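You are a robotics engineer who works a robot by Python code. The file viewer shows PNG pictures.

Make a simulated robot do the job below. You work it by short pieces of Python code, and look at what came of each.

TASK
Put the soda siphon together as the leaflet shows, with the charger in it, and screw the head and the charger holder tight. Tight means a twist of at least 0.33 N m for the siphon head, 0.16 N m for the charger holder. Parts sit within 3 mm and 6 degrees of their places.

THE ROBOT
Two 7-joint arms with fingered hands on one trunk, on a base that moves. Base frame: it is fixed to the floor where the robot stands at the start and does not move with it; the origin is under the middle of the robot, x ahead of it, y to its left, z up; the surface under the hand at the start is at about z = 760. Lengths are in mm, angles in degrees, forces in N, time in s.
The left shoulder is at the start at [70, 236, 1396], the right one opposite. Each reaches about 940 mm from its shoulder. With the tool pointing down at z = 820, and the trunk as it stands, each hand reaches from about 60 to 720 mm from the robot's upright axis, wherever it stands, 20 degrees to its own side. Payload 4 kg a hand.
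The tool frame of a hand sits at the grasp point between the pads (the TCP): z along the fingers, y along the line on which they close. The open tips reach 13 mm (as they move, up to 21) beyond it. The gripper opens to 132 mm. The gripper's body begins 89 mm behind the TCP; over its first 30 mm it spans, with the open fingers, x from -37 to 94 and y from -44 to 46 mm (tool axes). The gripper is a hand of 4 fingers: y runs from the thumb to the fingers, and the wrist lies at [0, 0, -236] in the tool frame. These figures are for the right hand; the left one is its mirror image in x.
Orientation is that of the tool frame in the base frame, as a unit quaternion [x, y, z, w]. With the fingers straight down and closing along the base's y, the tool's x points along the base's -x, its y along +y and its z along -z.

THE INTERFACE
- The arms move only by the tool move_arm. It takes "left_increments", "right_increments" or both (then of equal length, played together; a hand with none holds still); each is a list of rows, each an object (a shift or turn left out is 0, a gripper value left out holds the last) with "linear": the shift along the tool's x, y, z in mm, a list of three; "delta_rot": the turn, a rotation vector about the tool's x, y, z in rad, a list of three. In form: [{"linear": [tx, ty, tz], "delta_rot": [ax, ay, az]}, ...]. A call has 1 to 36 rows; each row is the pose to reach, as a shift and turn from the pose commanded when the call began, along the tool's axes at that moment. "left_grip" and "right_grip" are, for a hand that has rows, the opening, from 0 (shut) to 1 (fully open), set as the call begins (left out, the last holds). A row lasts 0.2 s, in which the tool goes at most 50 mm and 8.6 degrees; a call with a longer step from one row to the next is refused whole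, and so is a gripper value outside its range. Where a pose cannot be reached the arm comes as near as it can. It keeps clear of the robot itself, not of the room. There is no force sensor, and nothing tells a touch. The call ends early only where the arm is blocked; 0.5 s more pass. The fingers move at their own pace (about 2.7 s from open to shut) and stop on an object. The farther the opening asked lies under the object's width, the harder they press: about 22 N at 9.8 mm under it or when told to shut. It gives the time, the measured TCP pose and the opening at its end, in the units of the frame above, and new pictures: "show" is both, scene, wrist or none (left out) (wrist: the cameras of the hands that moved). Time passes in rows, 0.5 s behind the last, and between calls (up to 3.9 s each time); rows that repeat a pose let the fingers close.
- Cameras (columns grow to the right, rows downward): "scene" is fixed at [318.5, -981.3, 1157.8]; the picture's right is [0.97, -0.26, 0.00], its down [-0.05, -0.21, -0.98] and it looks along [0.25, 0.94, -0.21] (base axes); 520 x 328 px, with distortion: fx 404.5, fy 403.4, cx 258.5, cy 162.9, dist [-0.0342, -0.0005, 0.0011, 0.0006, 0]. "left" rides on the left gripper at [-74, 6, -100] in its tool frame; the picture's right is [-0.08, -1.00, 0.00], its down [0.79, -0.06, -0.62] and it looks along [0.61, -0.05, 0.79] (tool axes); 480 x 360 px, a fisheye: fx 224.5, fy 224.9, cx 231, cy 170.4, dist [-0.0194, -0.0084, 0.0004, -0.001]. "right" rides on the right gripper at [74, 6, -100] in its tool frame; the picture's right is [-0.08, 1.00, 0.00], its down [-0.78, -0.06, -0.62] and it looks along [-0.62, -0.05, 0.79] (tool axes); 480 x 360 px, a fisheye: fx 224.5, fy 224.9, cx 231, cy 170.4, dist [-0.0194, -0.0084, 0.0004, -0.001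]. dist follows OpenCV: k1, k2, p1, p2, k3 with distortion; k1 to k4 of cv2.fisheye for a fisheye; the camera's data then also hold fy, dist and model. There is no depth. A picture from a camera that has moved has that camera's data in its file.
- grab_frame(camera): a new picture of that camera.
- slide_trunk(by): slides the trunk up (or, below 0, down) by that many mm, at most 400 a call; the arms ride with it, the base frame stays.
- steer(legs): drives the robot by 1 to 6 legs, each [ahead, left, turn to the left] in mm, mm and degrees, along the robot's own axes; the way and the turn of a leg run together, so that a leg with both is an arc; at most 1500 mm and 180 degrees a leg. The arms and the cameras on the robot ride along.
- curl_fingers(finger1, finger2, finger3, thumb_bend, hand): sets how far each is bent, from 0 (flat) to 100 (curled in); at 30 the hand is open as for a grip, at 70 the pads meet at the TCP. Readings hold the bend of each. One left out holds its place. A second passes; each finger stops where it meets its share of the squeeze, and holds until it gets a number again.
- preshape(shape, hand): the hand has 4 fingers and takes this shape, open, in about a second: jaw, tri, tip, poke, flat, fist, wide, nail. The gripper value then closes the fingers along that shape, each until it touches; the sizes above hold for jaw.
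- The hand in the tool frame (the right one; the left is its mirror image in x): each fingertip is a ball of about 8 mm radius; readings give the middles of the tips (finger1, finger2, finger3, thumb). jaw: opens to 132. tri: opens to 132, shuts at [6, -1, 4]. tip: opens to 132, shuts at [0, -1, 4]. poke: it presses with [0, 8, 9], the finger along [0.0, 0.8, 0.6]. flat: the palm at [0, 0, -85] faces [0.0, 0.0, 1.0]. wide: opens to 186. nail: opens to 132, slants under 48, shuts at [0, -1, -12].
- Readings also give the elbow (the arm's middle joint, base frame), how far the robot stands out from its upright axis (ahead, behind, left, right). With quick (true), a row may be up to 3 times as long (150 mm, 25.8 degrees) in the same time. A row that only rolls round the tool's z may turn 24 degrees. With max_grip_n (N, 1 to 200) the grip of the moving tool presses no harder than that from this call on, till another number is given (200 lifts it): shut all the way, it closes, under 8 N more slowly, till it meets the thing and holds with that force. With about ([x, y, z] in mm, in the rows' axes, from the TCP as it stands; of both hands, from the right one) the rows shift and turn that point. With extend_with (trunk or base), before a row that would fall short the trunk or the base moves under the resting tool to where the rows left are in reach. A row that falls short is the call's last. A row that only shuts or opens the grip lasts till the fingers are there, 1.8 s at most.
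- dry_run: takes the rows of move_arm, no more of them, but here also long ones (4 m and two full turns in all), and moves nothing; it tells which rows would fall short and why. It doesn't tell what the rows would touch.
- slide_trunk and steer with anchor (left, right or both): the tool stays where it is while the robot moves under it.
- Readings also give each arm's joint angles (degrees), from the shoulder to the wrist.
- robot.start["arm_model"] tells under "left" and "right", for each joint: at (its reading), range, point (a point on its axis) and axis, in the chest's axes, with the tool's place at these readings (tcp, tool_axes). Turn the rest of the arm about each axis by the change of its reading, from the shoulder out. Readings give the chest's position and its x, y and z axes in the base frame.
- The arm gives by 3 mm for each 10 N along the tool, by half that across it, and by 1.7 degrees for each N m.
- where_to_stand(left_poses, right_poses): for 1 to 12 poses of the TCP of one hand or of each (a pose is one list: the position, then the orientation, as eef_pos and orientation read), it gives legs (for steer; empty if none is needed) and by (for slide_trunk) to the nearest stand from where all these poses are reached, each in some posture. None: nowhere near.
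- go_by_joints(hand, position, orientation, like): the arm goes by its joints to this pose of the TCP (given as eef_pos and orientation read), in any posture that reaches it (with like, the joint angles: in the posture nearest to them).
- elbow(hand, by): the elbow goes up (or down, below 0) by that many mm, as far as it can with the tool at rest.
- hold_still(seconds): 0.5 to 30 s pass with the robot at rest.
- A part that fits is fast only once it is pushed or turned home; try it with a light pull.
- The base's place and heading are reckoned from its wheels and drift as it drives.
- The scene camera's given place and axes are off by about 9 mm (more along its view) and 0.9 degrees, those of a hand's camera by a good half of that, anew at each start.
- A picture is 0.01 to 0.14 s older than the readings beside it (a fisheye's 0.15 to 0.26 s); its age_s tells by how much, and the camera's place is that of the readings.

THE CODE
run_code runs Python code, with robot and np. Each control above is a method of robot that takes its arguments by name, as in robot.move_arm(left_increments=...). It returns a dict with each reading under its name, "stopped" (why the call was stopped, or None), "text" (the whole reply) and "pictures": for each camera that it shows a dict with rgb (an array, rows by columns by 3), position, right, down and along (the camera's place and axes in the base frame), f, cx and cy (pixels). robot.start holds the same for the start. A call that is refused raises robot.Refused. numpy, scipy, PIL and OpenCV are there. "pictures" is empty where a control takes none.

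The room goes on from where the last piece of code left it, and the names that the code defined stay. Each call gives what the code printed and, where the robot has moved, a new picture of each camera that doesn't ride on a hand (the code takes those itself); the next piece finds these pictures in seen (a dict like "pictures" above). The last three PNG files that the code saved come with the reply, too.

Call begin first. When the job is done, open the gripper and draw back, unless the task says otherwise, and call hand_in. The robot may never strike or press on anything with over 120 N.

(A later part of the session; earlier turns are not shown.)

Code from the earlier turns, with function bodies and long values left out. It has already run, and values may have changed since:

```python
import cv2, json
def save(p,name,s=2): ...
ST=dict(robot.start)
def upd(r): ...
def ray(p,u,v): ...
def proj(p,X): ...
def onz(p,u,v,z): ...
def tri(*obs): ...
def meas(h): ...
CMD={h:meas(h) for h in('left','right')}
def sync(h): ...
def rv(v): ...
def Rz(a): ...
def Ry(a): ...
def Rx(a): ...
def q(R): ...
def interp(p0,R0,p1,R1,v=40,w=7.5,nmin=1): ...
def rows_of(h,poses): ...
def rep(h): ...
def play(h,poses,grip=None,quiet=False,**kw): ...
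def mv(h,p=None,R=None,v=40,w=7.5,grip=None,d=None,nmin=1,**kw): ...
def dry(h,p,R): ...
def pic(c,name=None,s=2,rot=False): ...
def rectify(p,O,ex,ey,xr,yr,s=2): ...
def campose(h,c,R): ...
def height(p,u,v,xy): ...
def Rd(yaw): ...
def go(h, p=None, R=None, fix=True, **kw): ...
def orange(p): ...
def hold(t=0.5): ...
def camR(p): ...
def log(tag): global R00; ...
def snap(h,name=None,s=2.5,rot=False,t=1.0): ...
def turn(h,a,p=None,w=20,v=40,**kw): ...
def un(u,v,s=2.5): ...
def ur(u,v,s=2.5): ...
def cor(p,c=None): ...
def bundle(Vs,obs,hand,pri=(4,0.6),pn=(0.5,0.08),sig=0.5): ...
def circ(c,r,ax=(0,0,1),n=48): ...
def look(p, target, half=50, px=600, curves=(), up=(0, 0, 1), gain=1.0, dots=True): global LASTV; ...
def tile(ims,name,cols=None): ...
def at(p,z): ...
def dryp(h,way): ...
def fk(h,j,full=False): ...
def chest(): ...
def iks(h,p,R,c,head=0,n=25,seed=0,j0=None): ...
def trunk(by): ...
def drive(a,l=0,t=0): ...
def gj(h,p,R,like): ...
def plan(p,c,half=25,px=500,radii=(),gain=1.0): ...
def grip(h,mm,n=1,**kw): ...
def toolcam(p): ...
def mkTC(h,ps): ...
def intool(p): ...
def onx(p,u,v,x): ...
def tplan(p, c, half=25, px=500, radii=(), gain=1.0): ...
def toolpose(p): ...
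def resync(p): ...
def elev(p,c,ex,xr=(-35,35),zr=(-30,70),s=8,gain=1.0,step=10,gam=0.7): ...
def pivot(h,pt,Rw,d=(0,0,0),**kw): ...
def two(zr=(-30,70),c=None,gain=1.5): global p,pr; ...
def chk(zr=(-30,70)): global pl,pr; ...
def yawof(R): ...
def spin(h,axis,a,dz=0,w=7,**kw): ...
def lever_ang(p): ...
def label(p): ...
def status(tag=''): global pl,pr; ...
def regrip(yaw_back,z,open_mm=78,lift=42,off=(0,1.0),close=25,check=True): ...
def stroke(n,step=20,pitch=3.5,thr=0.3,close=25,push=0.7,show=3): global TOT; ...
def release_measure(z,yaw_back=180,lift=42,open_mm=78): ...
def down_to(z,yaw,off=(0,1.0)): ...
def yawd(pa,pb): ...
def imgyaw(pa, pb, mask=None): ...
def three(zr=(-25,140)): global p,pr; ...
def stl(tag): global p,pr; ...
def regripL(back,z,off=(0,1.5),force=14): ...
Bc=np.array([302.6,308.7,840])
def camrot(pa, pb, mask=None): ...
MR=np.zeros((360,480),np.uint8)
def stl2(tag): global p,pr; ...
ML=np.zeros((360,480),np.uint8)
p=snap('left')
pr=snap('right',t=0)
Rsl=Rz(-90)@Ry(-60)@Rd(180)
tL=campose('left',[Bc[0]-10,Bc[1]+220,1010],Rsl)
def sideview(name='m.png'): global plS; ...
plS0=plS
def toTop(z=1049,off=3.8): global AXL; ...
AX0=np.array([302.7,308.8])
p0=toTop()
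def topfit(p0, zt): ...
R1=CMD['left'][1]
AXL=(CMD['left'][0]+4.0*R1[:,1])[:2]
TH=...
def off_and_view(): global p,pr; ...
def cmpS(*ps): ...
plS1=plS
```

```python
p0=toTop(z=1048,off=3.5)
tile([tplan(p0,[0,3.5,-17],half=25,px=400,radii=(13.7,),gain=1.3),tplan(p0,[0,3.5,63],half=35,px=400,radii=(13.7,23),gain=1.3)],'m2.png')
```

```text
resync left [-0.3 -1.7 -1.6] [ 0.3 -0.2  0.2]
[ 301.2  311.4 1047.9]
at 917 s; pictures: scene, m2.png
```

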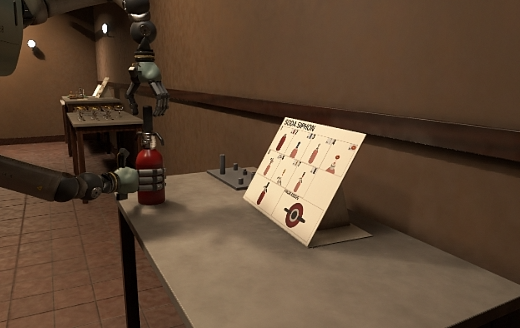

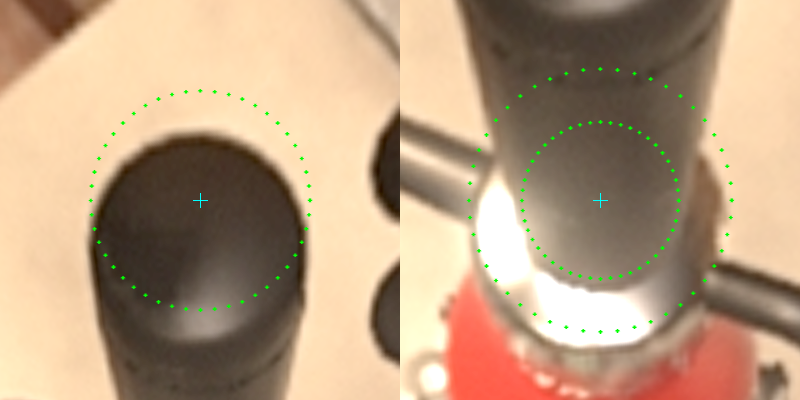

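```python
R1=CMD['left'][1];mv('left',d=-3.4*R1[:,0]-0.2*R1[:,1],v=2,quiet=True)
p0=snap('left')
tile([tplan(p0,[0,3.5,-15],half=25,px=400,radii=(13.7,),gain=1.3),tplan(p0,[0,3.5,64.5],half=35,px=400,radii=(13.7,23),gain=1.3)],'m2.png')
AXL=(CMD['left'][0]+3.5*R1[:,1])[:2]
prF=snap('right')
grip('left',12,8,max_grip_n=200);mv('left',d=[0,0,-0.7],v=2,quiet=True)
stl2(str(TH));print(ST['left_fingertips'])
for i in range(14):
    spin('left',AXL,-20,dz=-2*20/360,w=10);TH+=20
    if stl2(str(TH))<-0.2: print('resistance');break
```

```text
width 19.6 tips [[-23.2, 12.5, 3.5], [-0.3, 22.7, 5.9], [22.9, 13.1, 4.8], [0.1, -17.7, 3.6]] [68.0, 61.0, 68.0, 64.0]
1086 yaw -118 [ 299.9  309.5 1047.5] err [2.1 1.9 0.2] Lyaw -0.13 j7 145.7 18.0 | R img [-0.09, 0.1, -0.04] 38 read 0.04
[[-22.9, 7.7, 3.9], [-0.3, 22.7, 5.9], [22.1, 7.2, 2.3], [0.4, -17.2, 3.7]]
1106 yaw -138 [ 300.1  308.9 1047.8] err [1.5 0.4 0.6] Lyaw 0.21 j7 125.4 16.9 | R img [-0.08, 0.08, -0.06] 38 read 0.02
1126 yaw -158 [ 300.6  310.5 1048.1] err [1.  1.4 1.1] Lyaw 0.23 j7 105.9 17.2 | R img [-0.11, 0.06, -0.04] 38 read 0.03
1146 yaw -178 [ 301.1  310.4 1049.5] err [0.3 1.  2.5] Lyaw 0.08 j7 86.2 17.3 | R img [-0.15, 0.05, -0.04] 38 read 0.03
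1166 yaw 162 [ 303.5  309.4 1047.6] err [1.5 0.1 0.8] Lyaw -0.17 j7 66.1 17.3 | R img [-0.11, 0.03, -0.03] 38 read 0.03
1186 yaw 142 [ 303.9  309.3 1047.7] err [0.8 0.6 0.9] Lyaw 0.02 j7 46.3 17.0 | R img [-0.12, 0.05, -0.04] 38 read 0.03
1206 yaw 122 [ 304.   307.8 1048.1] err [0.1 0.  1.5] Lyaw -0.08 j7 26.2 17.0 | R img [-0.16, 0.05, -0.04] 38 read 0.03
1226 yaw 102 [ 303.7  307.6 1047.1] err [-0.6  1.   0.5] Lyaw -0.35 j7 6.5 17.3 | R img [-0.13, 0.01, -0.04] 38 read 0.03
1246 yaw 82 [ 305.8  305.7 1047.1] err [1.4 0.3 0.7] Lyaw 0.02 j7 -13.2 17.3 | R img [-0.09, 0.06, -0.05] 38 read 0.02
1266 yaw 62 [ 305.2  305.8 1047.9] err [1.1 1.6 1.6] Lyaw -0.06 j7 -32.8 17.4 | R img [-0.09, 0.15, -0.06] 38 read 0.03
1286 yaw 42 [ 304.3  304.2 1047.1] err [1.  0.9 0.9] Lyaw -0.12 j7 -53.1 16.7 | R img [-0.07, 0.04, -0.04] 38 read 0.02
1306 yaw 22 [ 302.9  304.5 1046.6] err [0.7 1.8 0.5] Lyaw -0.17 j7 -72.7 17.1 | R img [-0.14, 0.06, -0.06] 38 read 0.02
1326 yaw 2 [ 302.5  303.4 1047. ] err [1.5 1.  1. ] Lyaw -0.10 j7 -92.4 17.0 | R img [-0.07, 0.08, -0.03] 38 read 0.04
1346 yaw -18 [ 301.3  304.3 1046.9] err [1.5 1.7 1. ] Lyaw -0.12 j7 -111.9 17.0 | R img [-0.07, 0.09, -0.05] 38 read 0.03
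1366 yaw -38 [ 300.5  304.8 1047.4] err [1.8 1.7 1.7] Lyaw -0.20 j7 -132.4 17.0 | R img [-0.1, 0.07, -0.04] 38 read 0.03
at 943 s; pictures: scene, m2.png
```

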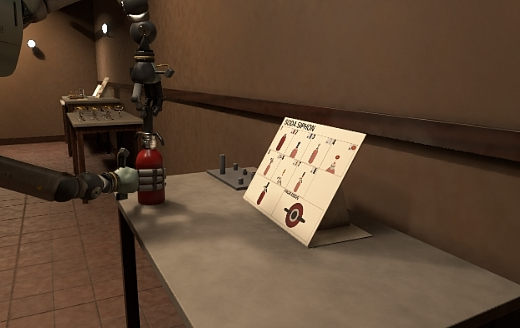

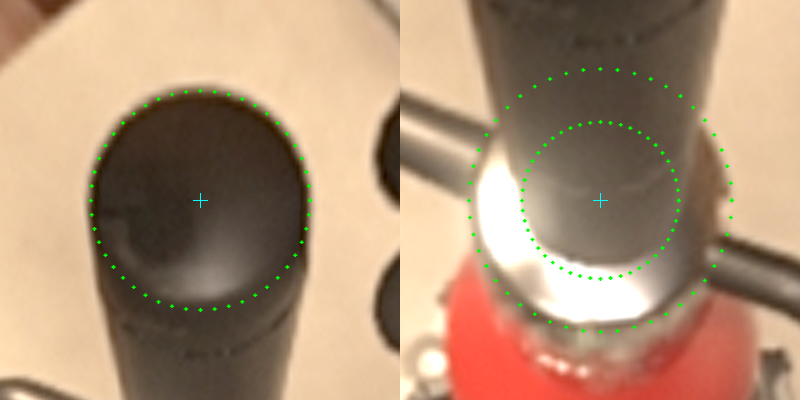

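```python
def strokeL(n=14,step=20,z=None,close=12,thr=-0.17,pitch=2):
    global TH,prF,p,pr
    pLd,prLd=p,pr
    grip('left',50,4)
    p=snap('left',t=0.7);pr=snap('right',t=0)
    print('left spring',camrot(p,pLd,ML)[0].tolist(),'right',camrot(pr,prLd,MR)[0].tolist())
    back=(-118-yawof(CMD['left'][1]))%360
    mv('left',d=[0,0,0.7],v=2,quiet=True);spin('left',AXL,back,w=8)
    prF=snap('right')
    grip('left',close,8,max_grip_n=200);mv('left',d=[0,0,-0.7],v=2,quiet=True)
    stl2(str(TH));print(ST['left_fingertips'])
    for i in range(n):
        spin('left',AXL,-step,dz=-pitch*step/360,w=8);TH+=step
        if stl2(str(TH))<thr: print('resistance');break
strokeL()
```

```text
width 49.3 tips [[-23.1, 32.7, 5.0], [-0.1, 33.2, 4.8], [23.0, 32.2, 4.8], [-0.8, -33.4, 4.5]] [55.0, 55.0, 55.0, 55.0]
left spring [0.04, 0.12, -0.16] right [-0.01, -0.0, -0.08]
width 17.6 tips [[-23.1, 8.4, 2.1], [0.4, 24.1, 6.5], [23.8, 10.7, 2.0], [-0.6, -16.5, 3.1]] [71.0, 60.0, 70.0, 65.0]
1366 yaw -118 [ 299.5  309.1 1046.4] err [1.6 1.5 0.7] Lyaw 0.02 j7 144.8 18.4 | R img [0.01, 0.03, -0.0] 35 read 0.01
[[-23.1, 8.4, 2.1], [0.4, 24.1, 6.5], [23.0, 11.3, 2.7], [-0.6, -16.5, 3.1]]
1386 yaw -138 [ 300.5  310.2 1046.5] err [1.9 1.7 0.8] Lyaw -0.13 j7 124.6 18.5 | R img [0.09, -0.01, -0.05] 35 read -0.03
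1406 yaw -158 [ 302.4  309.9 1046.4] err [2.8 0.7 0.9] Lyaw 0.13 j7 104.9 16.8 | R img [0.04, -0.05, -0.05] 35 read -0.04
1426 yaw -178 [ 303.2  311.4 1046.7] err [2.4 2.  1.3] Lyaw 0.24 j7 85.3 17.0 | R img [-0.09, -0.08, -0.05] 35 read -0.10
1446 yaw 162 [ 304.   310.3 1046.7] err [2.  1.1 1.4] Lyaw 0.24 j7 65.4 17.1 | R img [-0.08, -0.15, -0.11] 35 read -0.14
1466 yaw 142 [ 304.3  309.  1045.4] err [1.2 0.4 0.2] Lyaw 0.08 j7 45.7 17.0 | R img [-0.03, -0.01, -0.18] 35 read -0.21
resistance
at 967 s; pictures: scene
```

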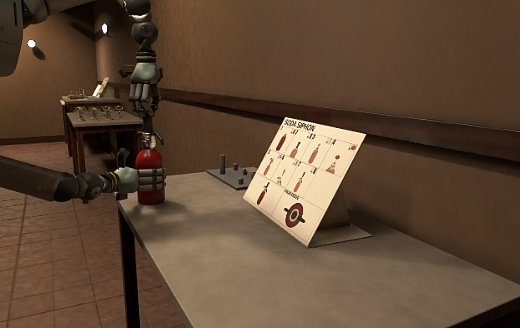

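```python
for i in range(8):
    spin('left',AXL,-10,dz=-0.03,w=5);TH+=10
    stl2(str(TH))
print(ST['left_fingertips']);save(p,'v0.png',2);save(pr,'v1.png',2)
```

```text
1476 yaw 132 [ 304.4  307.6 1045.8] err [ 0.9 -0.7  0.6] Lyaw 0.22 j7 35.9 17.0 | R img [-0.01, 0.01, -0.23] 35 read -0.27
1486 yaw 122 [ 304.2  307.6 1045. ] err [ 0.3 -0.2 -0.1] Lyaw 0.51 j7 26.6 17.1 | R img [0.06, -0.0, -0.31] 35 read -0.34
1496 yaw 112 [ 305.3  306.8 1045.3] err [ 1.1 -0.4  0.2] Lyaw 0.14 j7 16.4 17.2 | R img [-0.12, -0.14, -0.15] 35 read -0.18
1506 yaw 102 [ 304.8  306.3 1046. ] err [ 0.5 -0.3  1. ] Lyaw 0.45 j7 6.9 17.6 | R img [-0.17, -0.22, -0.26] 35 read -0.31
1516 yaw 92 [ 305.4  306.1 1045.8] err [1.  0.  0.7] Lyaw 0.32 j7 -2.8 16.4 | R img [-0.05, -0.02, -0.22] 35 read -0.23
1526 yaw 82 [ 305.2  305.9 1046.5] err [0.8 0.5 1.5] Lyaw 0.54 j7 -12.4 16.7 | R img [0.02, 0.01, -0.35] 35 read -0.36
1536 yaw 72 [ 305.   305.9 1044.8] err [ 0.7  1.1 -0.2] Lyaw -0.00 j7 -23.5 16.8 | R img [-0.06, -0.08, -0.18] 35 read -0.20
1546 yaw 62 [ 305.   305.2 1045.5] err [1.  1.  0.6] Lyaw 0.33 j7 -32.8 16.8 | R img [-0.02, 0.02, -0.29] 35 read -0.30
[[-23.0, 11.4, 3.4], [-0.1, 22.1, 6.6], [23.1, 11.3, 4.3], [-0.2, -17.8, 3.4]]
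at 978 s; pictures: scene, v0.png, v1.png
```

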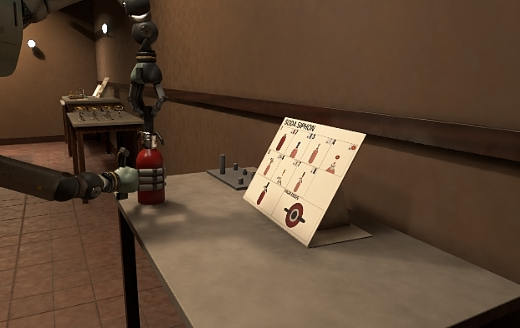

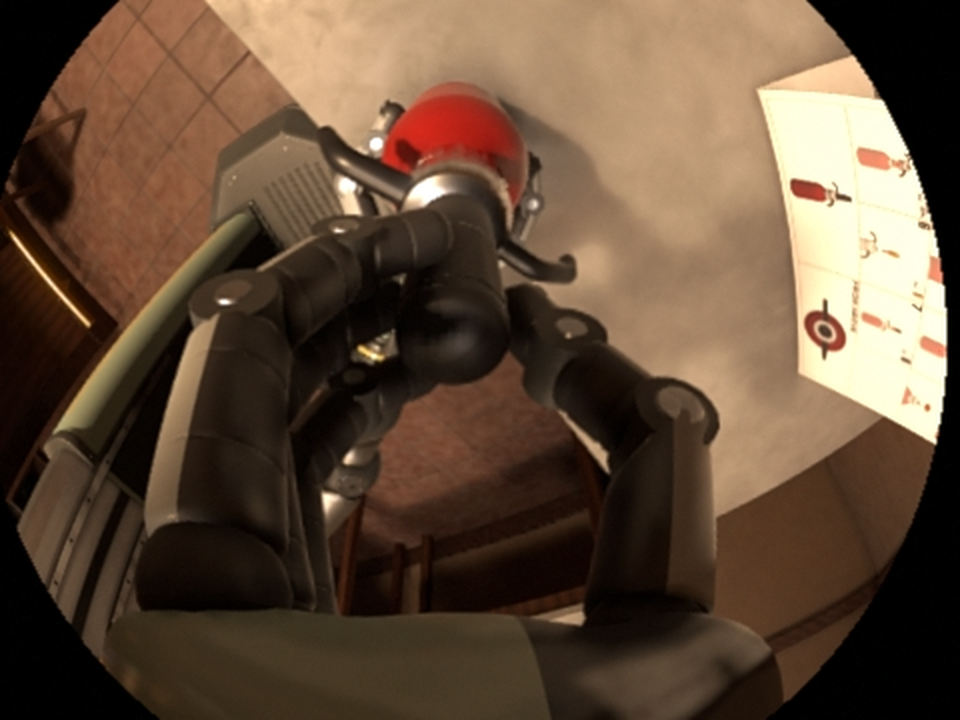

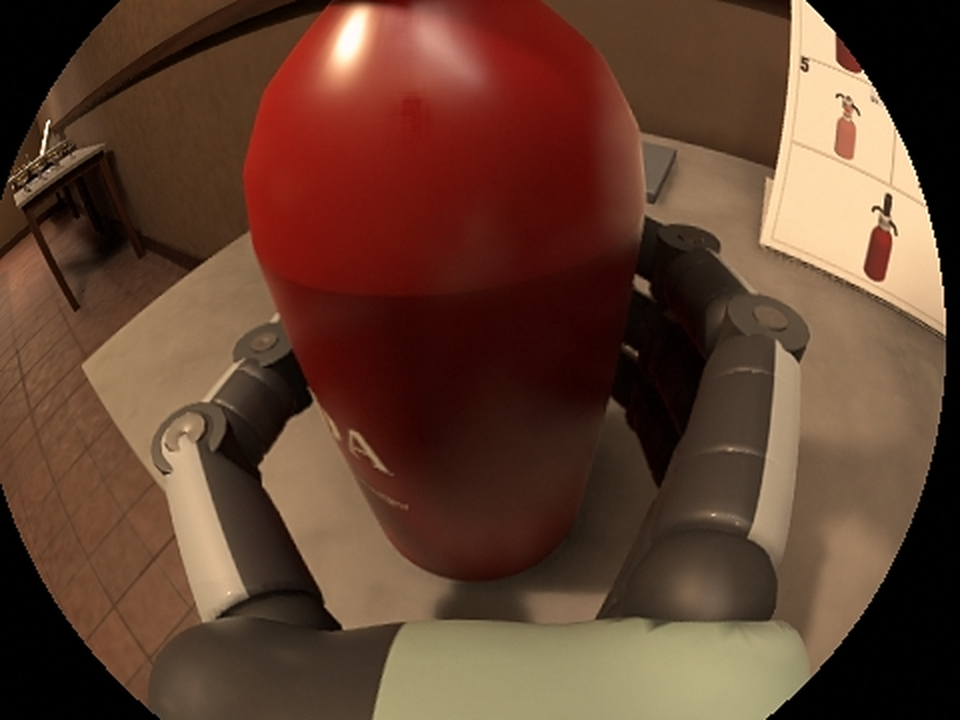

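```python
for i in range(16):
    spin('left',AXL,-3,w=1.5);TH+=3
    if stl2(str(TH))<-0.325: break
pLd,prLd=p,pr;jL=ST['left_joint angles']
grip('left',50,4)
p=snap('left');pr=snap('right',t=0)
print('left spring',camrot(p,pLd,ML),'read',np.round(yawd(pLd,p),2).tolist(),np.array(jL)-ST['left_joint angles'],'right',camrot(pr,prLd,MR)[0].tolist())
print(camrot(p,pLd,ML)[0].tolist())
```

```text
1549 yaw 59 [ 305.1  305.2 1046.5] err [1.2 1.1 1.6] Lyaw 0.36 j7 -35.7 16.6 | R img [-0.01, 0.03, -0.16] 35 read -0.21
1552 yaw 56 [ 303.2  305.1 1044.1] err [-0.6  1.2 -0.8] Lyaw 0.18 j7 -38.8 16.6 | R img [-0.04, 0.0, -0.17] 35 read -0.22
1555 yaw 53 [ 303.   304.8 1045.3] err [-0.7  1.1  0.3] Lyaw 0.18 j7 -41.5 16.6 | R img [-0.03, -0.02, -0.21] 35 read -0.21
1558 yaw 50 [ 303.7  304.8 1044.6] err [ 0.1  1.2 -0.3] Lyaw 0.33 j7 -44.2 16.6 | R img [0.04, 0.03, -0.25] 35 read -0.25
1561 yaw 47 [ 303.8  303.9 1045.9] err [0.3 0.4 1. ] Lyaw 0.23 j7 -47.2 16.7 | R img [0.02, -0.0, -0.3] 35 read -0.30
1564 yaw 44 [ 304.4  304.2 1045.6] err [1.  0.8 0.7] Lyaw 0.28 j7 -50.4 16.7 | R img [0.03, 0.03, -0.36] 35 read -0.36
width 48.7 tips [[-22.3, 33.2, 4.9], [-0.2, 32.8, 4.8], [22.5, 32.2, 6.2], [-0.3, -33.8, 3.8]] [55.0, 55.0, 55.0, 55.0]
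left spring (array([-0. ,  0.1,  0.3]), 62) read [-0.07, 0.12, 0.36] [-0.1  0.   0.1 -0.1  0.   0.   0.3] right [0.03, 0.01, -0.25]
[-0.01, 0.08, 0.34]
at 989 s; pictures: scene
```

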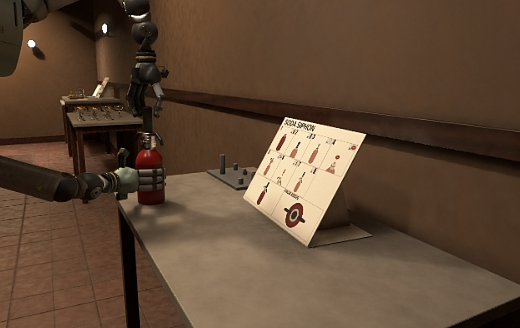

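```python
p=snap('left','a.png',2);pr=snap('right','b.png',2,t=0);pic('scene','c.png',2)
print(ST['left_fingertips'],ST['left_width'],ST['left_bend'],ST['left_joint angles'])
print(ST['right_fingertips'],ST['right_width'],ST['right_bend'])
```

```text
[[-22.3, 33.2, 4.9], [-0.2, 32.8, 4.8], [22.5, 32.2, 6.2], [-0.3, -33.8, 3.8]] 48.7 [55.0, 55.0, 55.0, 55.0] [121.5, 27.6, -127.1, 118.2, -58.5, 14.9, -50.7]
[[23.5, 46.3, 4.7], [-0.2, 46.2, 4.7], [-23.0, 46.5, 4.4], [0.8, -47.9, 4.1]] 75.9 [47.0, 47.0, 47.0, 47.0]
at 990 s; pictures: scene, a.png, b.png, c.png
```

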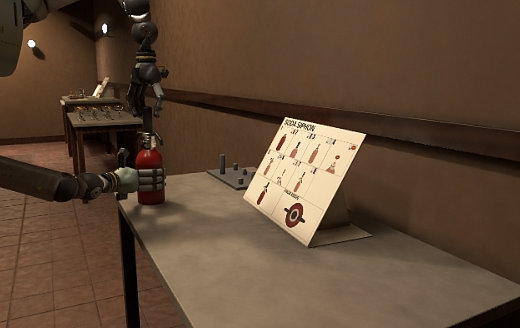

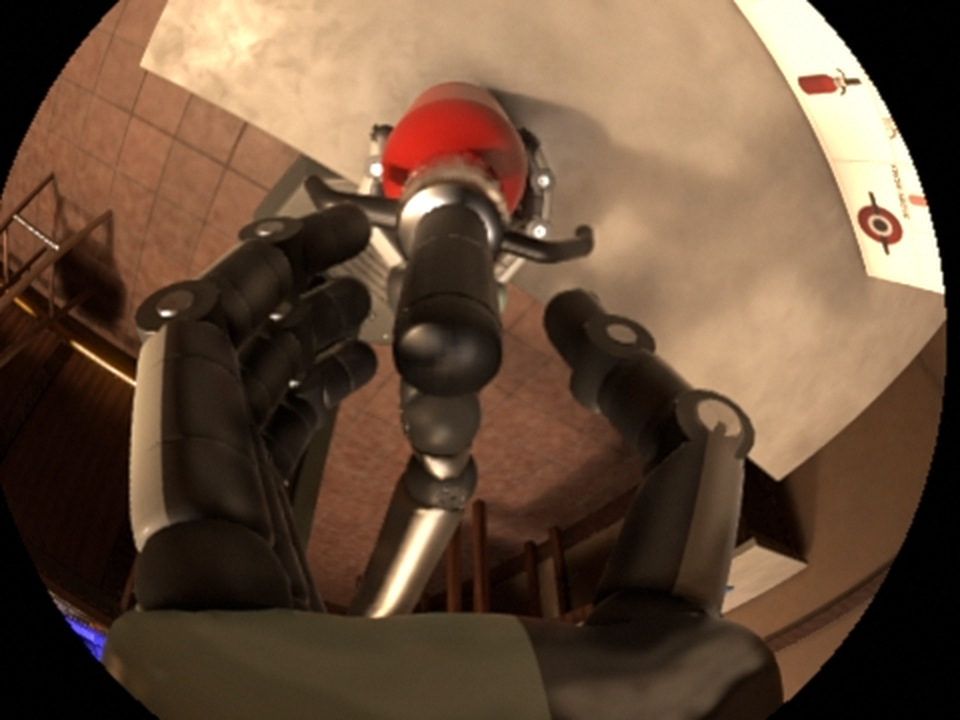

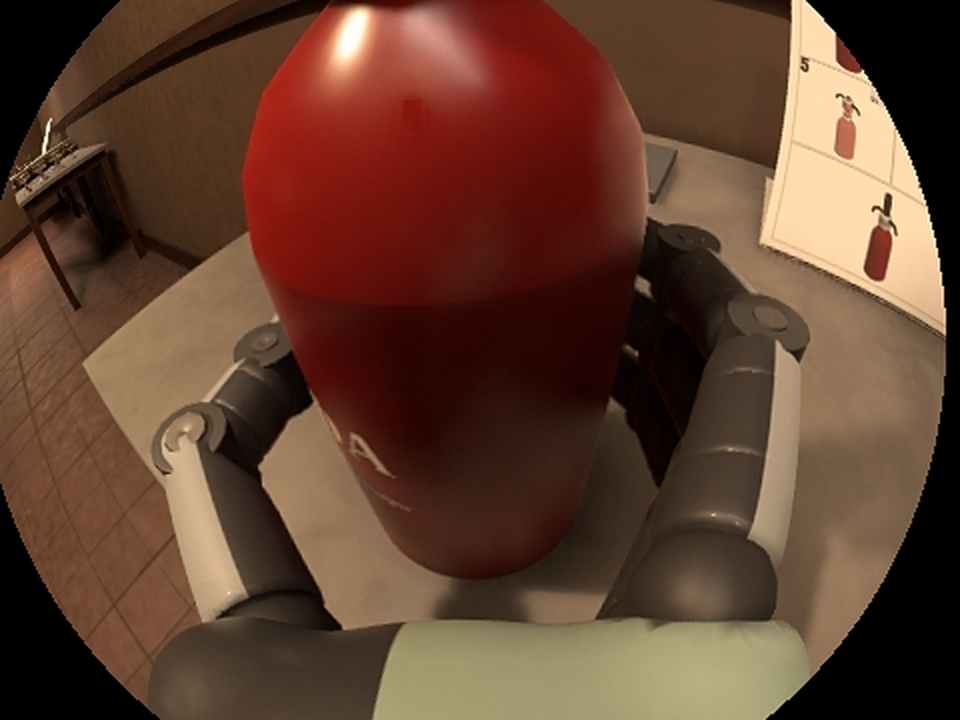

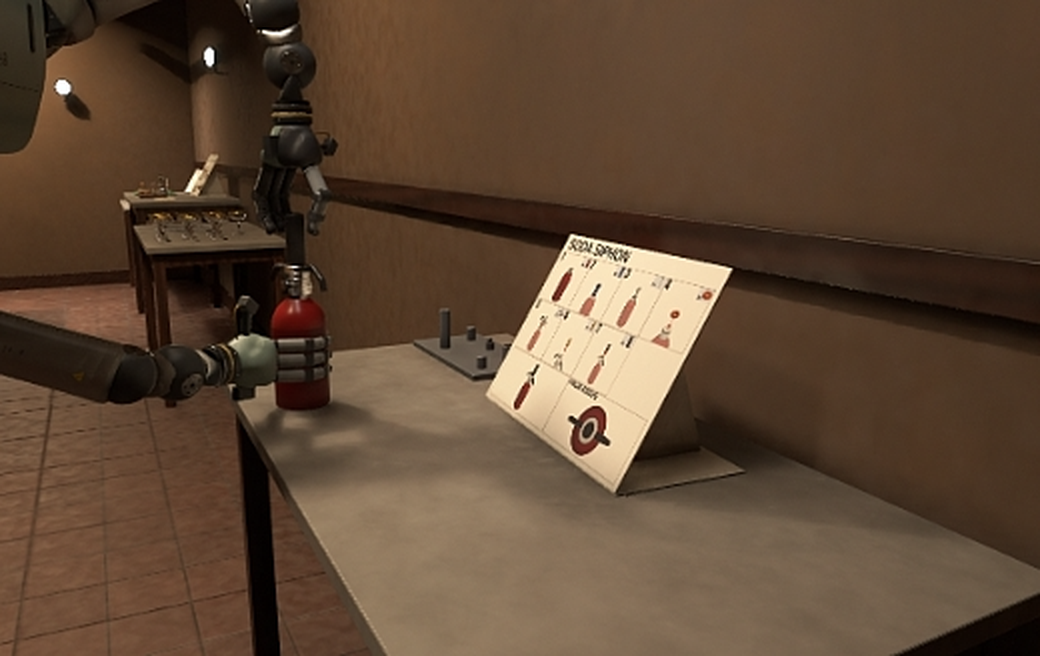

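```python
print(tL,Rsl)
mv('left',d=[0,0,55],v=12,quiet=True)
y=yawof(CMD['left'][1]);print(y)
turn('left',(170-y)%360,quiet=True)
mv('left',[310,400,1110],Rd(-190),quiet=True)
print(ST['left_joint angles'])
sideview('a.png')
cmpS(plS0,plS1,plS)
save(plS,'b.png',2)
print(ST['left_joint angles'],ST['left_elbow'] if 'left_elbow' in ST else '')
```

```text
[ 298.6  405.1 1024.1] [[-0.  -1.   0. ]
 [-0.5 -0.  -0.9]
 [ 0.9 -0.  -0.5]]
44.00000000000002
[125.3, 45.2, -120.5, 118.4, -74.6, 19.2, 59.0]
groove 23.04 ring2 -29.35 ring3 -39.64 diff 57.53
groove 21.44 ring2 -29.09 ring3 -39.86 diff 55.91
groove 18.10 ring2 -30.91 ring3 -40.93 diff 54.02
[97.1, 75.4, -123.9, 103.7, -28.5, 47.3, -49.0] [24.5, 724.5, 1336.8]
at 1000 s; pictures: scene, a.png, m.png, b.png
```

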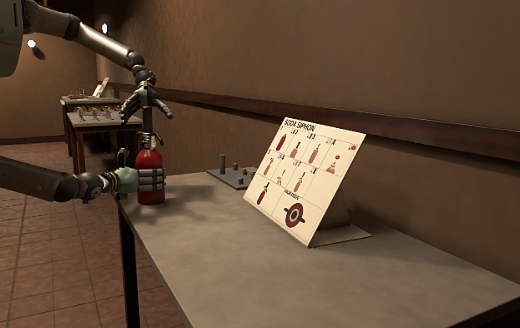

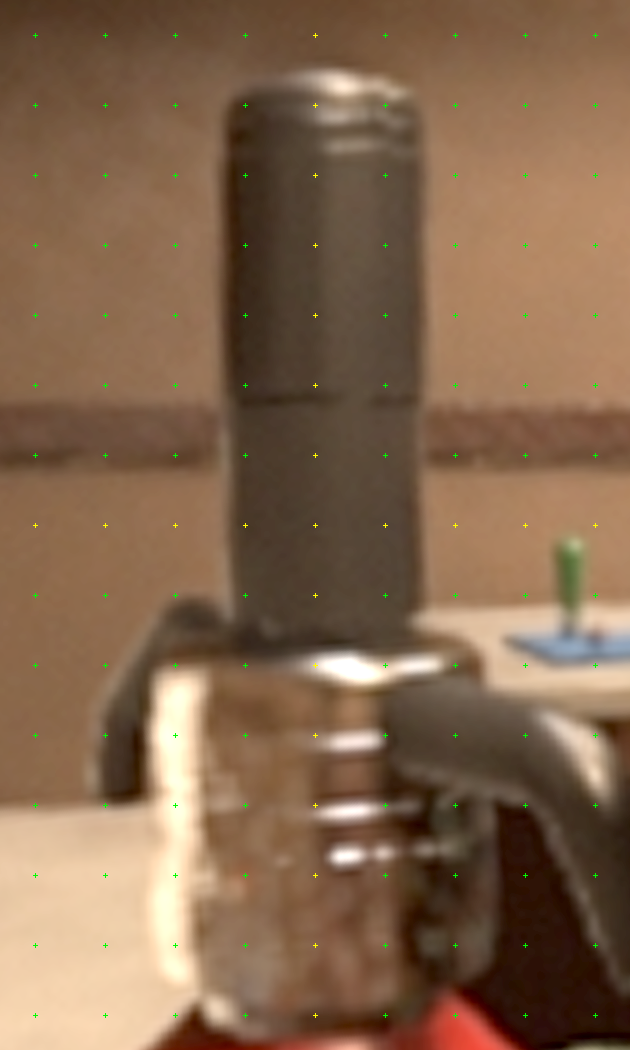

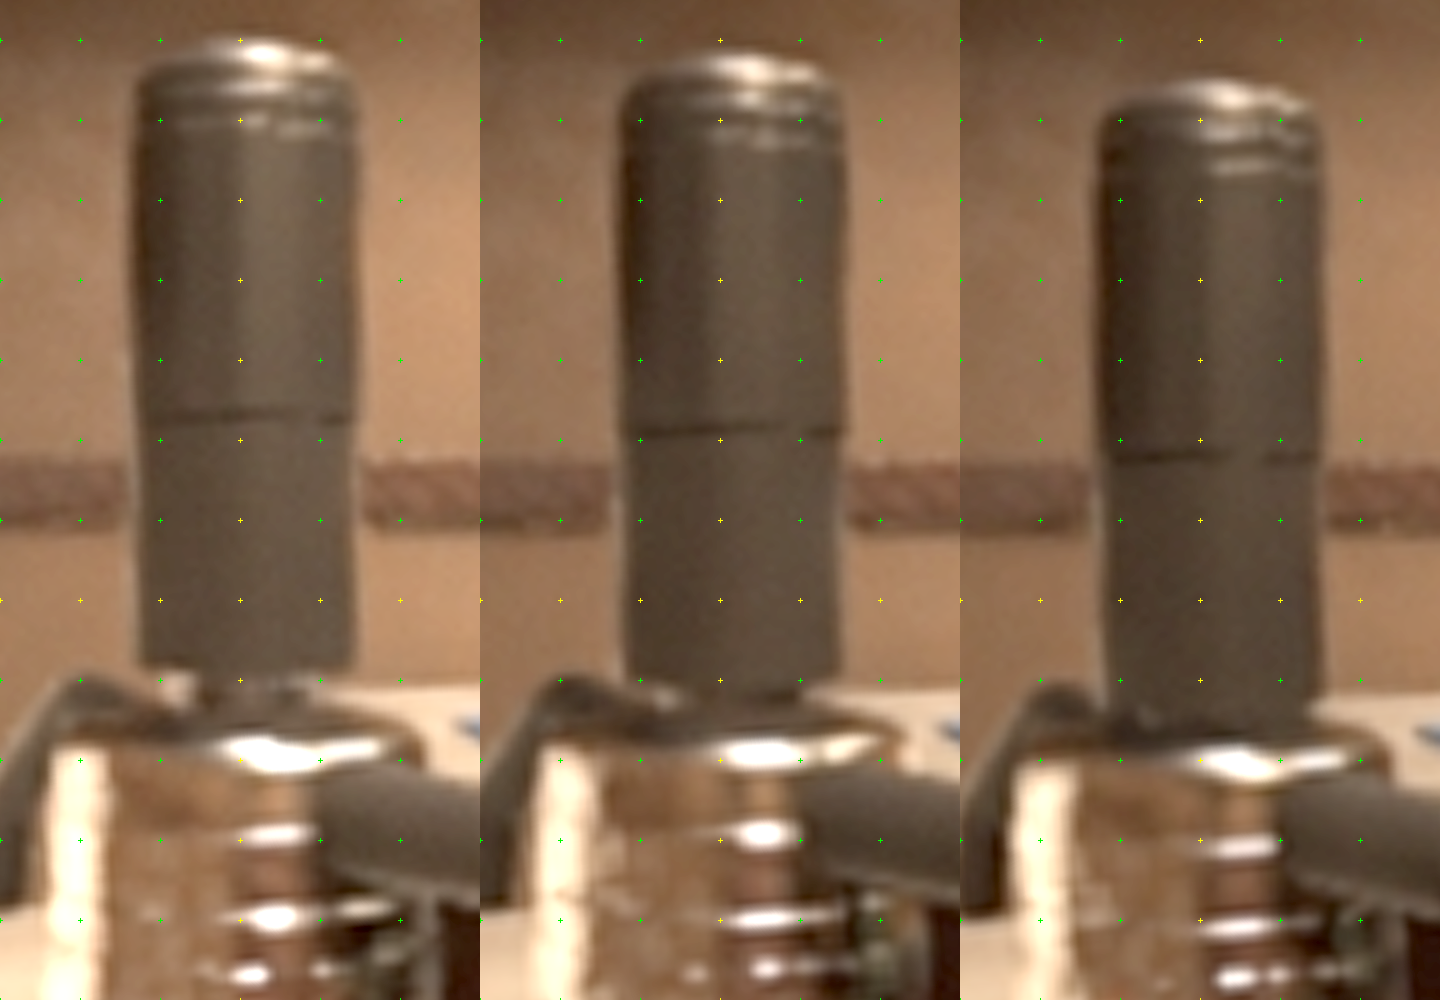

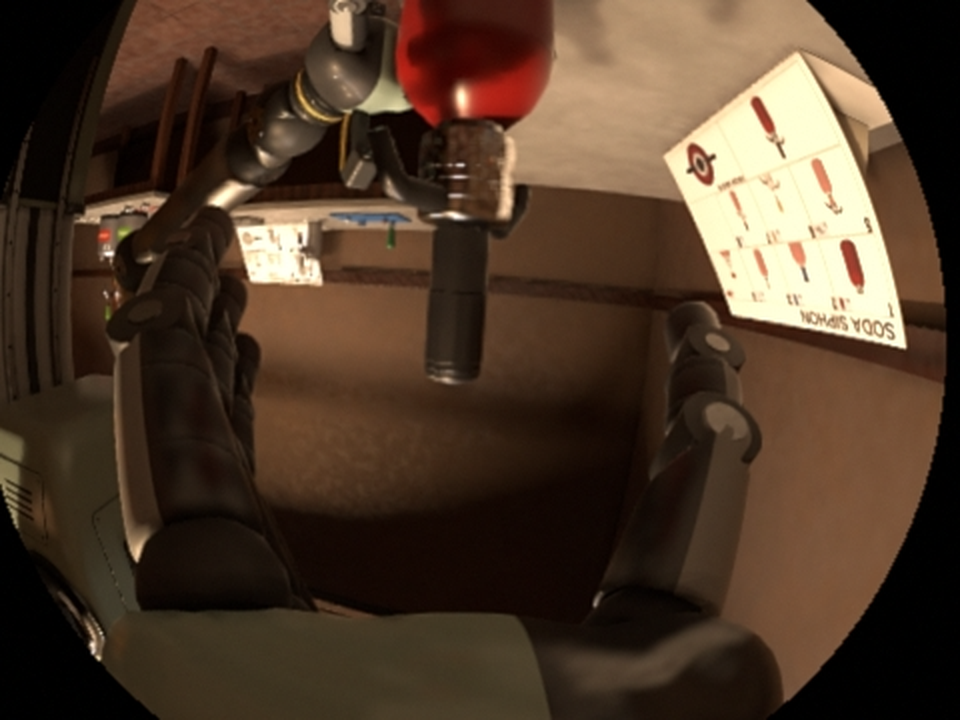

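```python
print(ST['right_joint angles'])
mv('left',[310,480,1100],Rz(-45)@Ry(-30)@Rd(180),quiet=True)
mv('left',[270,450,1130],Rd(170),quiet=True)
print(ST['left_joint angles'])
turn('left',-170,quiet=True)
print(ST['left_joint angles'],yawof(CMD['left'][1]))
def Rs(a): return Rz(a)@Ry(-90)@Rd(0)
H=np.array([302.6,308.7,1034.])
for a in(-25,-40):
    R=Rs(a)
    print(dryp('left',[(H-110*R[:,2]+[0,0,60],Rz(a)@Ry(-45)@Rd(0)),(H-110*R[:,2],R),(H,R),(H,Rs(a-20)),(H,Rs(a-40))]))
for j in robot.start['arm_model']['left']['joints'] if 'joints' in robot.start['arm_model']['left'] else []: print(j['range'])
```

```text
[-15.8, -7.7, -19.9, 83.1, -25.5, 7.3, 70.5]
[130.4, 56.2, -119.8, 125.5, -81.4, 20.1, 54.8]
[139.0, 52.7, -131.4, 126.0, -73.8, 22.3, -114.5] 1.927533487609493e-14
9 rows: left hand would fall short: row 2, 3, 4, 5, 6, 7, 8, 9 (row 2: joint 4 at its end (1 is at the shoulder); short by 39.0 mm and 17.0 degrees; another posture of the arm reaches the last pose; with extend_with the robot looks for a place from which the rows are in reach)
9 rows: left hand would fall short: row 2, 3, 4, 5, 6, 7, 8, 9 (row 2: joint 4 at its end (1 is at the shoulder); short by 25.0 mm and 15.0 degrees; another posture of the arm reaches the last pose; with extend_with the robot looks for a place from which the rows are in reach)
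at 1008 s; pictures: scene
```

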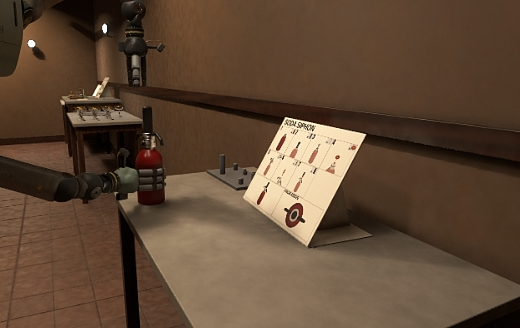

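```python
for a in(-55,-65,-75):
    R=Rs(a)
    print(a,dryp('left',[([300,450,1110],Rz(a)@Ry(-45)@Rd(0)),(H-90*R[:,2],R),(H,R),(H,Rs(a-15)),(H,Rs(a-30))]))
for a in(-55,-65,-75):
    R=Rs(a)
    print('b',a,dryp('left',[([320,450,1110],Rz(-20)@Ry(-30)@Rd(0)),([300,420,1060],Rz(-50)@Ry(-70)@Rd(0)),(H-90*R[:,2],R),(H,R),(H,Rs(a-15)),(H,Rs(a-30))]))
print(robot.start['arm_model']['left'])
```

```text
-55 9 rows: left hand would fall short: row 3, 4, 5, 6, 7, 8, 9 (row 3: joint 7 at its end (1 is at the shoulder); short by 9.0 mm and 18.0 degrees; another posture of the arm reaches the last pose; with extend_with the robot looks for a place from which the rows are in reach)
-65 10 rows: left hand would fall short: row 3, 4, 5, 6, 7, 8, 9, 10 (row 3: joint 3, 7 at its end (1 is at the shoulder); short by 3.0 mm and 7.0 degrees; another posture of the arm reaches the last pose; with extend_with the robot looks for a place from which the rows are in reach)
-75 10 rows: left hand would fall short: row 3, 4, 5, 6, 7, 8, 9, 10 (row 3: joint 7 at its end (1 is at the shoulder); short by 6.0 mm and 13.0 degrees; another posture of the arm reaches the last pose; with extend_with the robot looks for a place from which the rows are in reach)
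b -55 9 rows: left hand would fall short: row 3, 4, 5, 6, 7, 8, 9 (row 3: joint 7 at its end (1 is at the shoulder); short by 9.0 mm and 7.0 degrees; another posture of the arm reaches the last pose; with extend_with the robot looks for a place from which the rows are in reach)
b -65 9 rows: left hand would fall short: row 3, 4, 5, 6, 7, 8, 9 (row 3: joint 7 at its end (1 is at the shoulder); short by 9.0 mm and 7.0 degrees; another posture of the arm reaches the last pose; with extend_with the robot looks for a place from which the rows are in reach)
b -75 10 rows: left hand would fall short: row 3, 4, 5, 6, 7, 8, 9, 10 (row 3: joint 7 at its end (1 is at the shoulder); short by 9.0 mm and 7.0 degrees; another posture of the arm reaches the last pose; with extend_with the robot looks for a place from which the rows are in reach)
{'at': [31.37, 112.98, -57.86, 82.66, -68.12, 22.32, 160.36], 'range': [[-66.0, 170.0], [-23.0, 147.0], [-147.0, 147.0], [2.0, 144.0], [-84.0, 84.0], [-115.0, 115.0], [-172.0, 172.0]], 'point': [[66.4, 158.5, 0.9], [66.4, 231.8, 1.1], [45.1, 327.6, 36.0], [22.5, 561.7, 105.4], [244.7, 714.1, 22.3], [234.9, 742.4, -50.3], [235.2, 742.6, -105.2]], 'axis': [[0.0, -1.0, -0.0027], [0.8525, -0.0014, 0.5227], [0.2041, -0.9197, -0.3353], [-0.4659, 0.21, -0.8596], [0.3125, -0.8698, -0.3819], [-0.9418, -0.3361, -0.0051], [-0.004, -0.0039, 1.0]], 'slides': [False, False, False, False, False, False, False], 'tcp': [235.9, 743.3, -286.6], 'tool_axes': [[-1.0, -0.0001, -0.004], [-0.0001, 1.0, 0.0039], [0.004, 0.0039, -1.0]]}
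at 1008 s; pictures: scene
```

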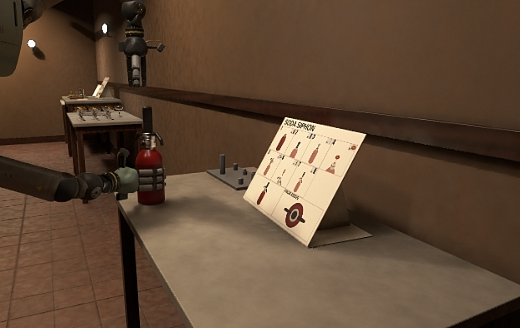

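```python
turn('left',170,quiet=True)
mv('left',[310,480,1100],Rz(-45)@Ry(-30)@Rd(180),grip=0.5,quiet=True)
Ru=Rz(-70)@Ry(-80)@Rd(180)
P1=H-120*Rs(-70)[:,2]+[0,0,40]
print(dryp('left',[(P1,Ru)]))
mv('left',P1,Ru,quiet=True);print(ST['left_joint angles'],ST['left_elbow'])
for sg in(1,-1):
    print(sg,dryp('left',[(P1,Ru@Rz(sg*90)),(P1,Ru@Rz(sg*180)),(H-100*Rs(-70)[:,2],Rs(-70)),(H,Rs(-70)),(H,Rs(-100))]))
print('under',dryp('left',[(H-100*Rs(-70)[:,2],Rs(-70)@Rz(180)),(H,Rs(-70)@Rz(180)),(H,Rs(-100)@Rz(180))]))
```

```text
3 rows: every row is in reach
[97.6, 95.4, -134.6, 115.9, -0.5, 46.3, -36.4] [-96.9, 743.3, 1317.8]
1 13 rows: left hand would fall short: row 9, 10, 11, 12 (row 9: joint 3, 7 at its end (1 is at the shoulder); short by 3.0 mm and 30.0 degrees; another posture of the arm reaches the last pose; with extend_with the robot looks for a place from which the rows are in reach)
-1 13 rows: left hand would fall short: row 8, 9, 10, 11, 12, 13 (row 8: joint 1, 5, 7 at its end (1 is at the shoulder); short by 1.0 mm and 16.0 degrees; another posture of the arm reaches the last pose; with extend_with the robot looks for a place from which the rows are in reach)
under 5 rows: every row is in reach
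at 1014 s; pictures: scene
```

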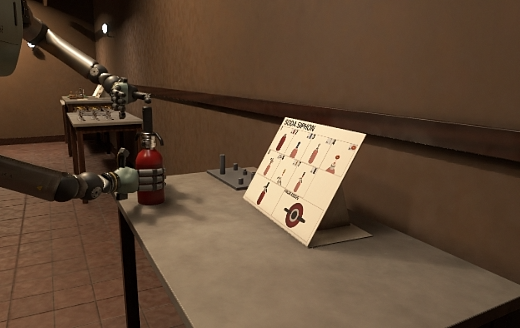

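```python
def Ru_(a): return Rs(a)@Rz(180)
a0=-85
print(dryp('left',[(H-90*Rs(a0)[:,2],Ru_(a0)),(H,Ru_(a0)),(H,Ru_(a0-20)),(H,Ru_(a0-40))]))
mv('left',H-95*Rs(a0)[:,2],Ru_(a0),v=25,quiet=True)
p=snap('left','a.png',2,rot=True);print(toolpose(p)[0],CMD['left'][0],ST['left_joint angles'])
tile([elev(p,at(Bc,1001),[-1,0,0],xr=(-75,75),zr=(-75,75),s=6,gain=1.3)],'m.png')
pic('scene','c.png',2)
```

```text
5 rows: every row is in reach
[ 296.1  405.7 1034.4] [ 294.3  403.3 1034. ] [69.5, 71.2, -121.4, 91.1, 34.2, 65.9, -18.2]
at 1016 s; pictures: scene, a.png, m.png, c.png
```

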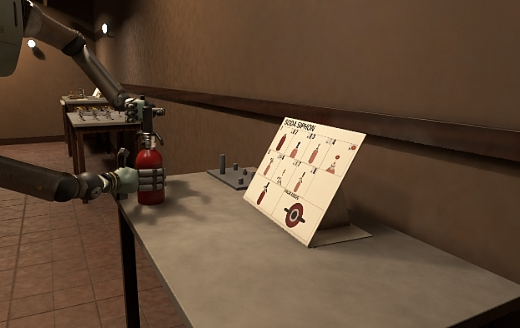

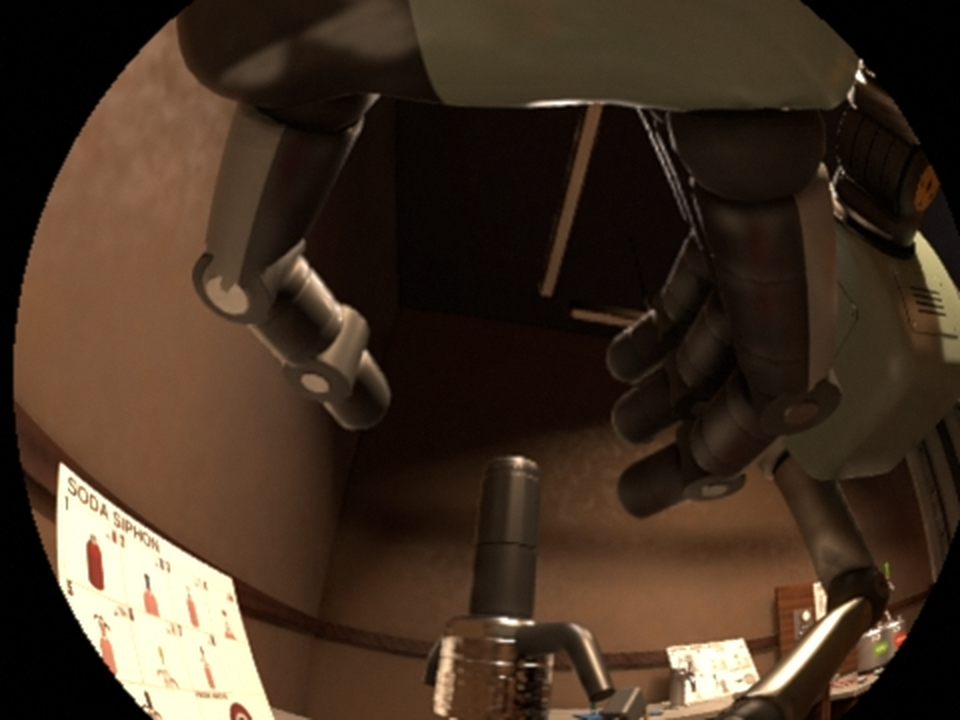

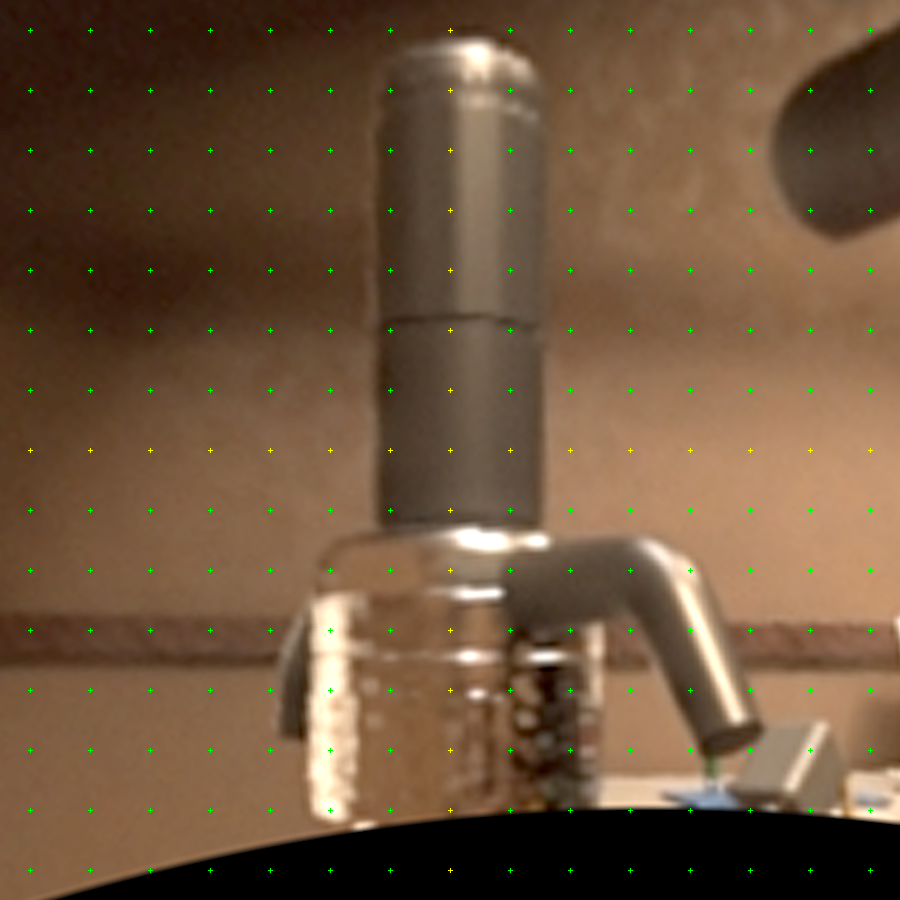

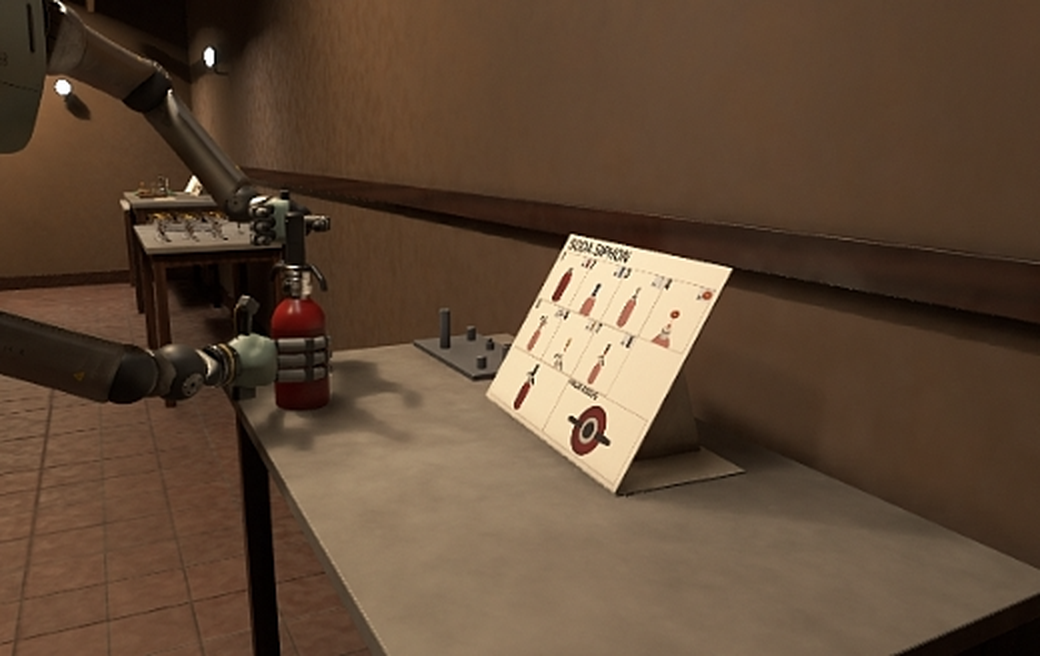

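```python
AXM=np.array([301.2,307.0,1031])
zt=Rs(a0)[:,2]
mv('left',AXM-40*zt-[1.8,2.4,0.4],v=15,quiet=True)
p=snap('left','b.png',2,rot=True);a,R=toolpose(p);off=a-CMD['left'][0];print(off)
mv('left',AXM-3*zt-off,v=10,quiet=True)
p=snap('left','a.png',2,rot=True);a,R=toolpose(p);off=a-CMD['left'][0];print(off,R.T@(AXM-a),ST['left_joint angles'])
tile([elev(p,AXM,[-1,0,0],xr=(-55,55),zr=(-55,55),s=8,gain=1.3)],'m.png')
```

```text
[ 1.4  0.7 -1.3]
[ 0.8 -0.3  0.6] [-1.9 -0.7  2.1] [71.5, 64.8, -122.7, 99.7, 28.1, 52.1, -25.0]
at 1021 s; pictures: scene, b.png, a.png, m.png
```

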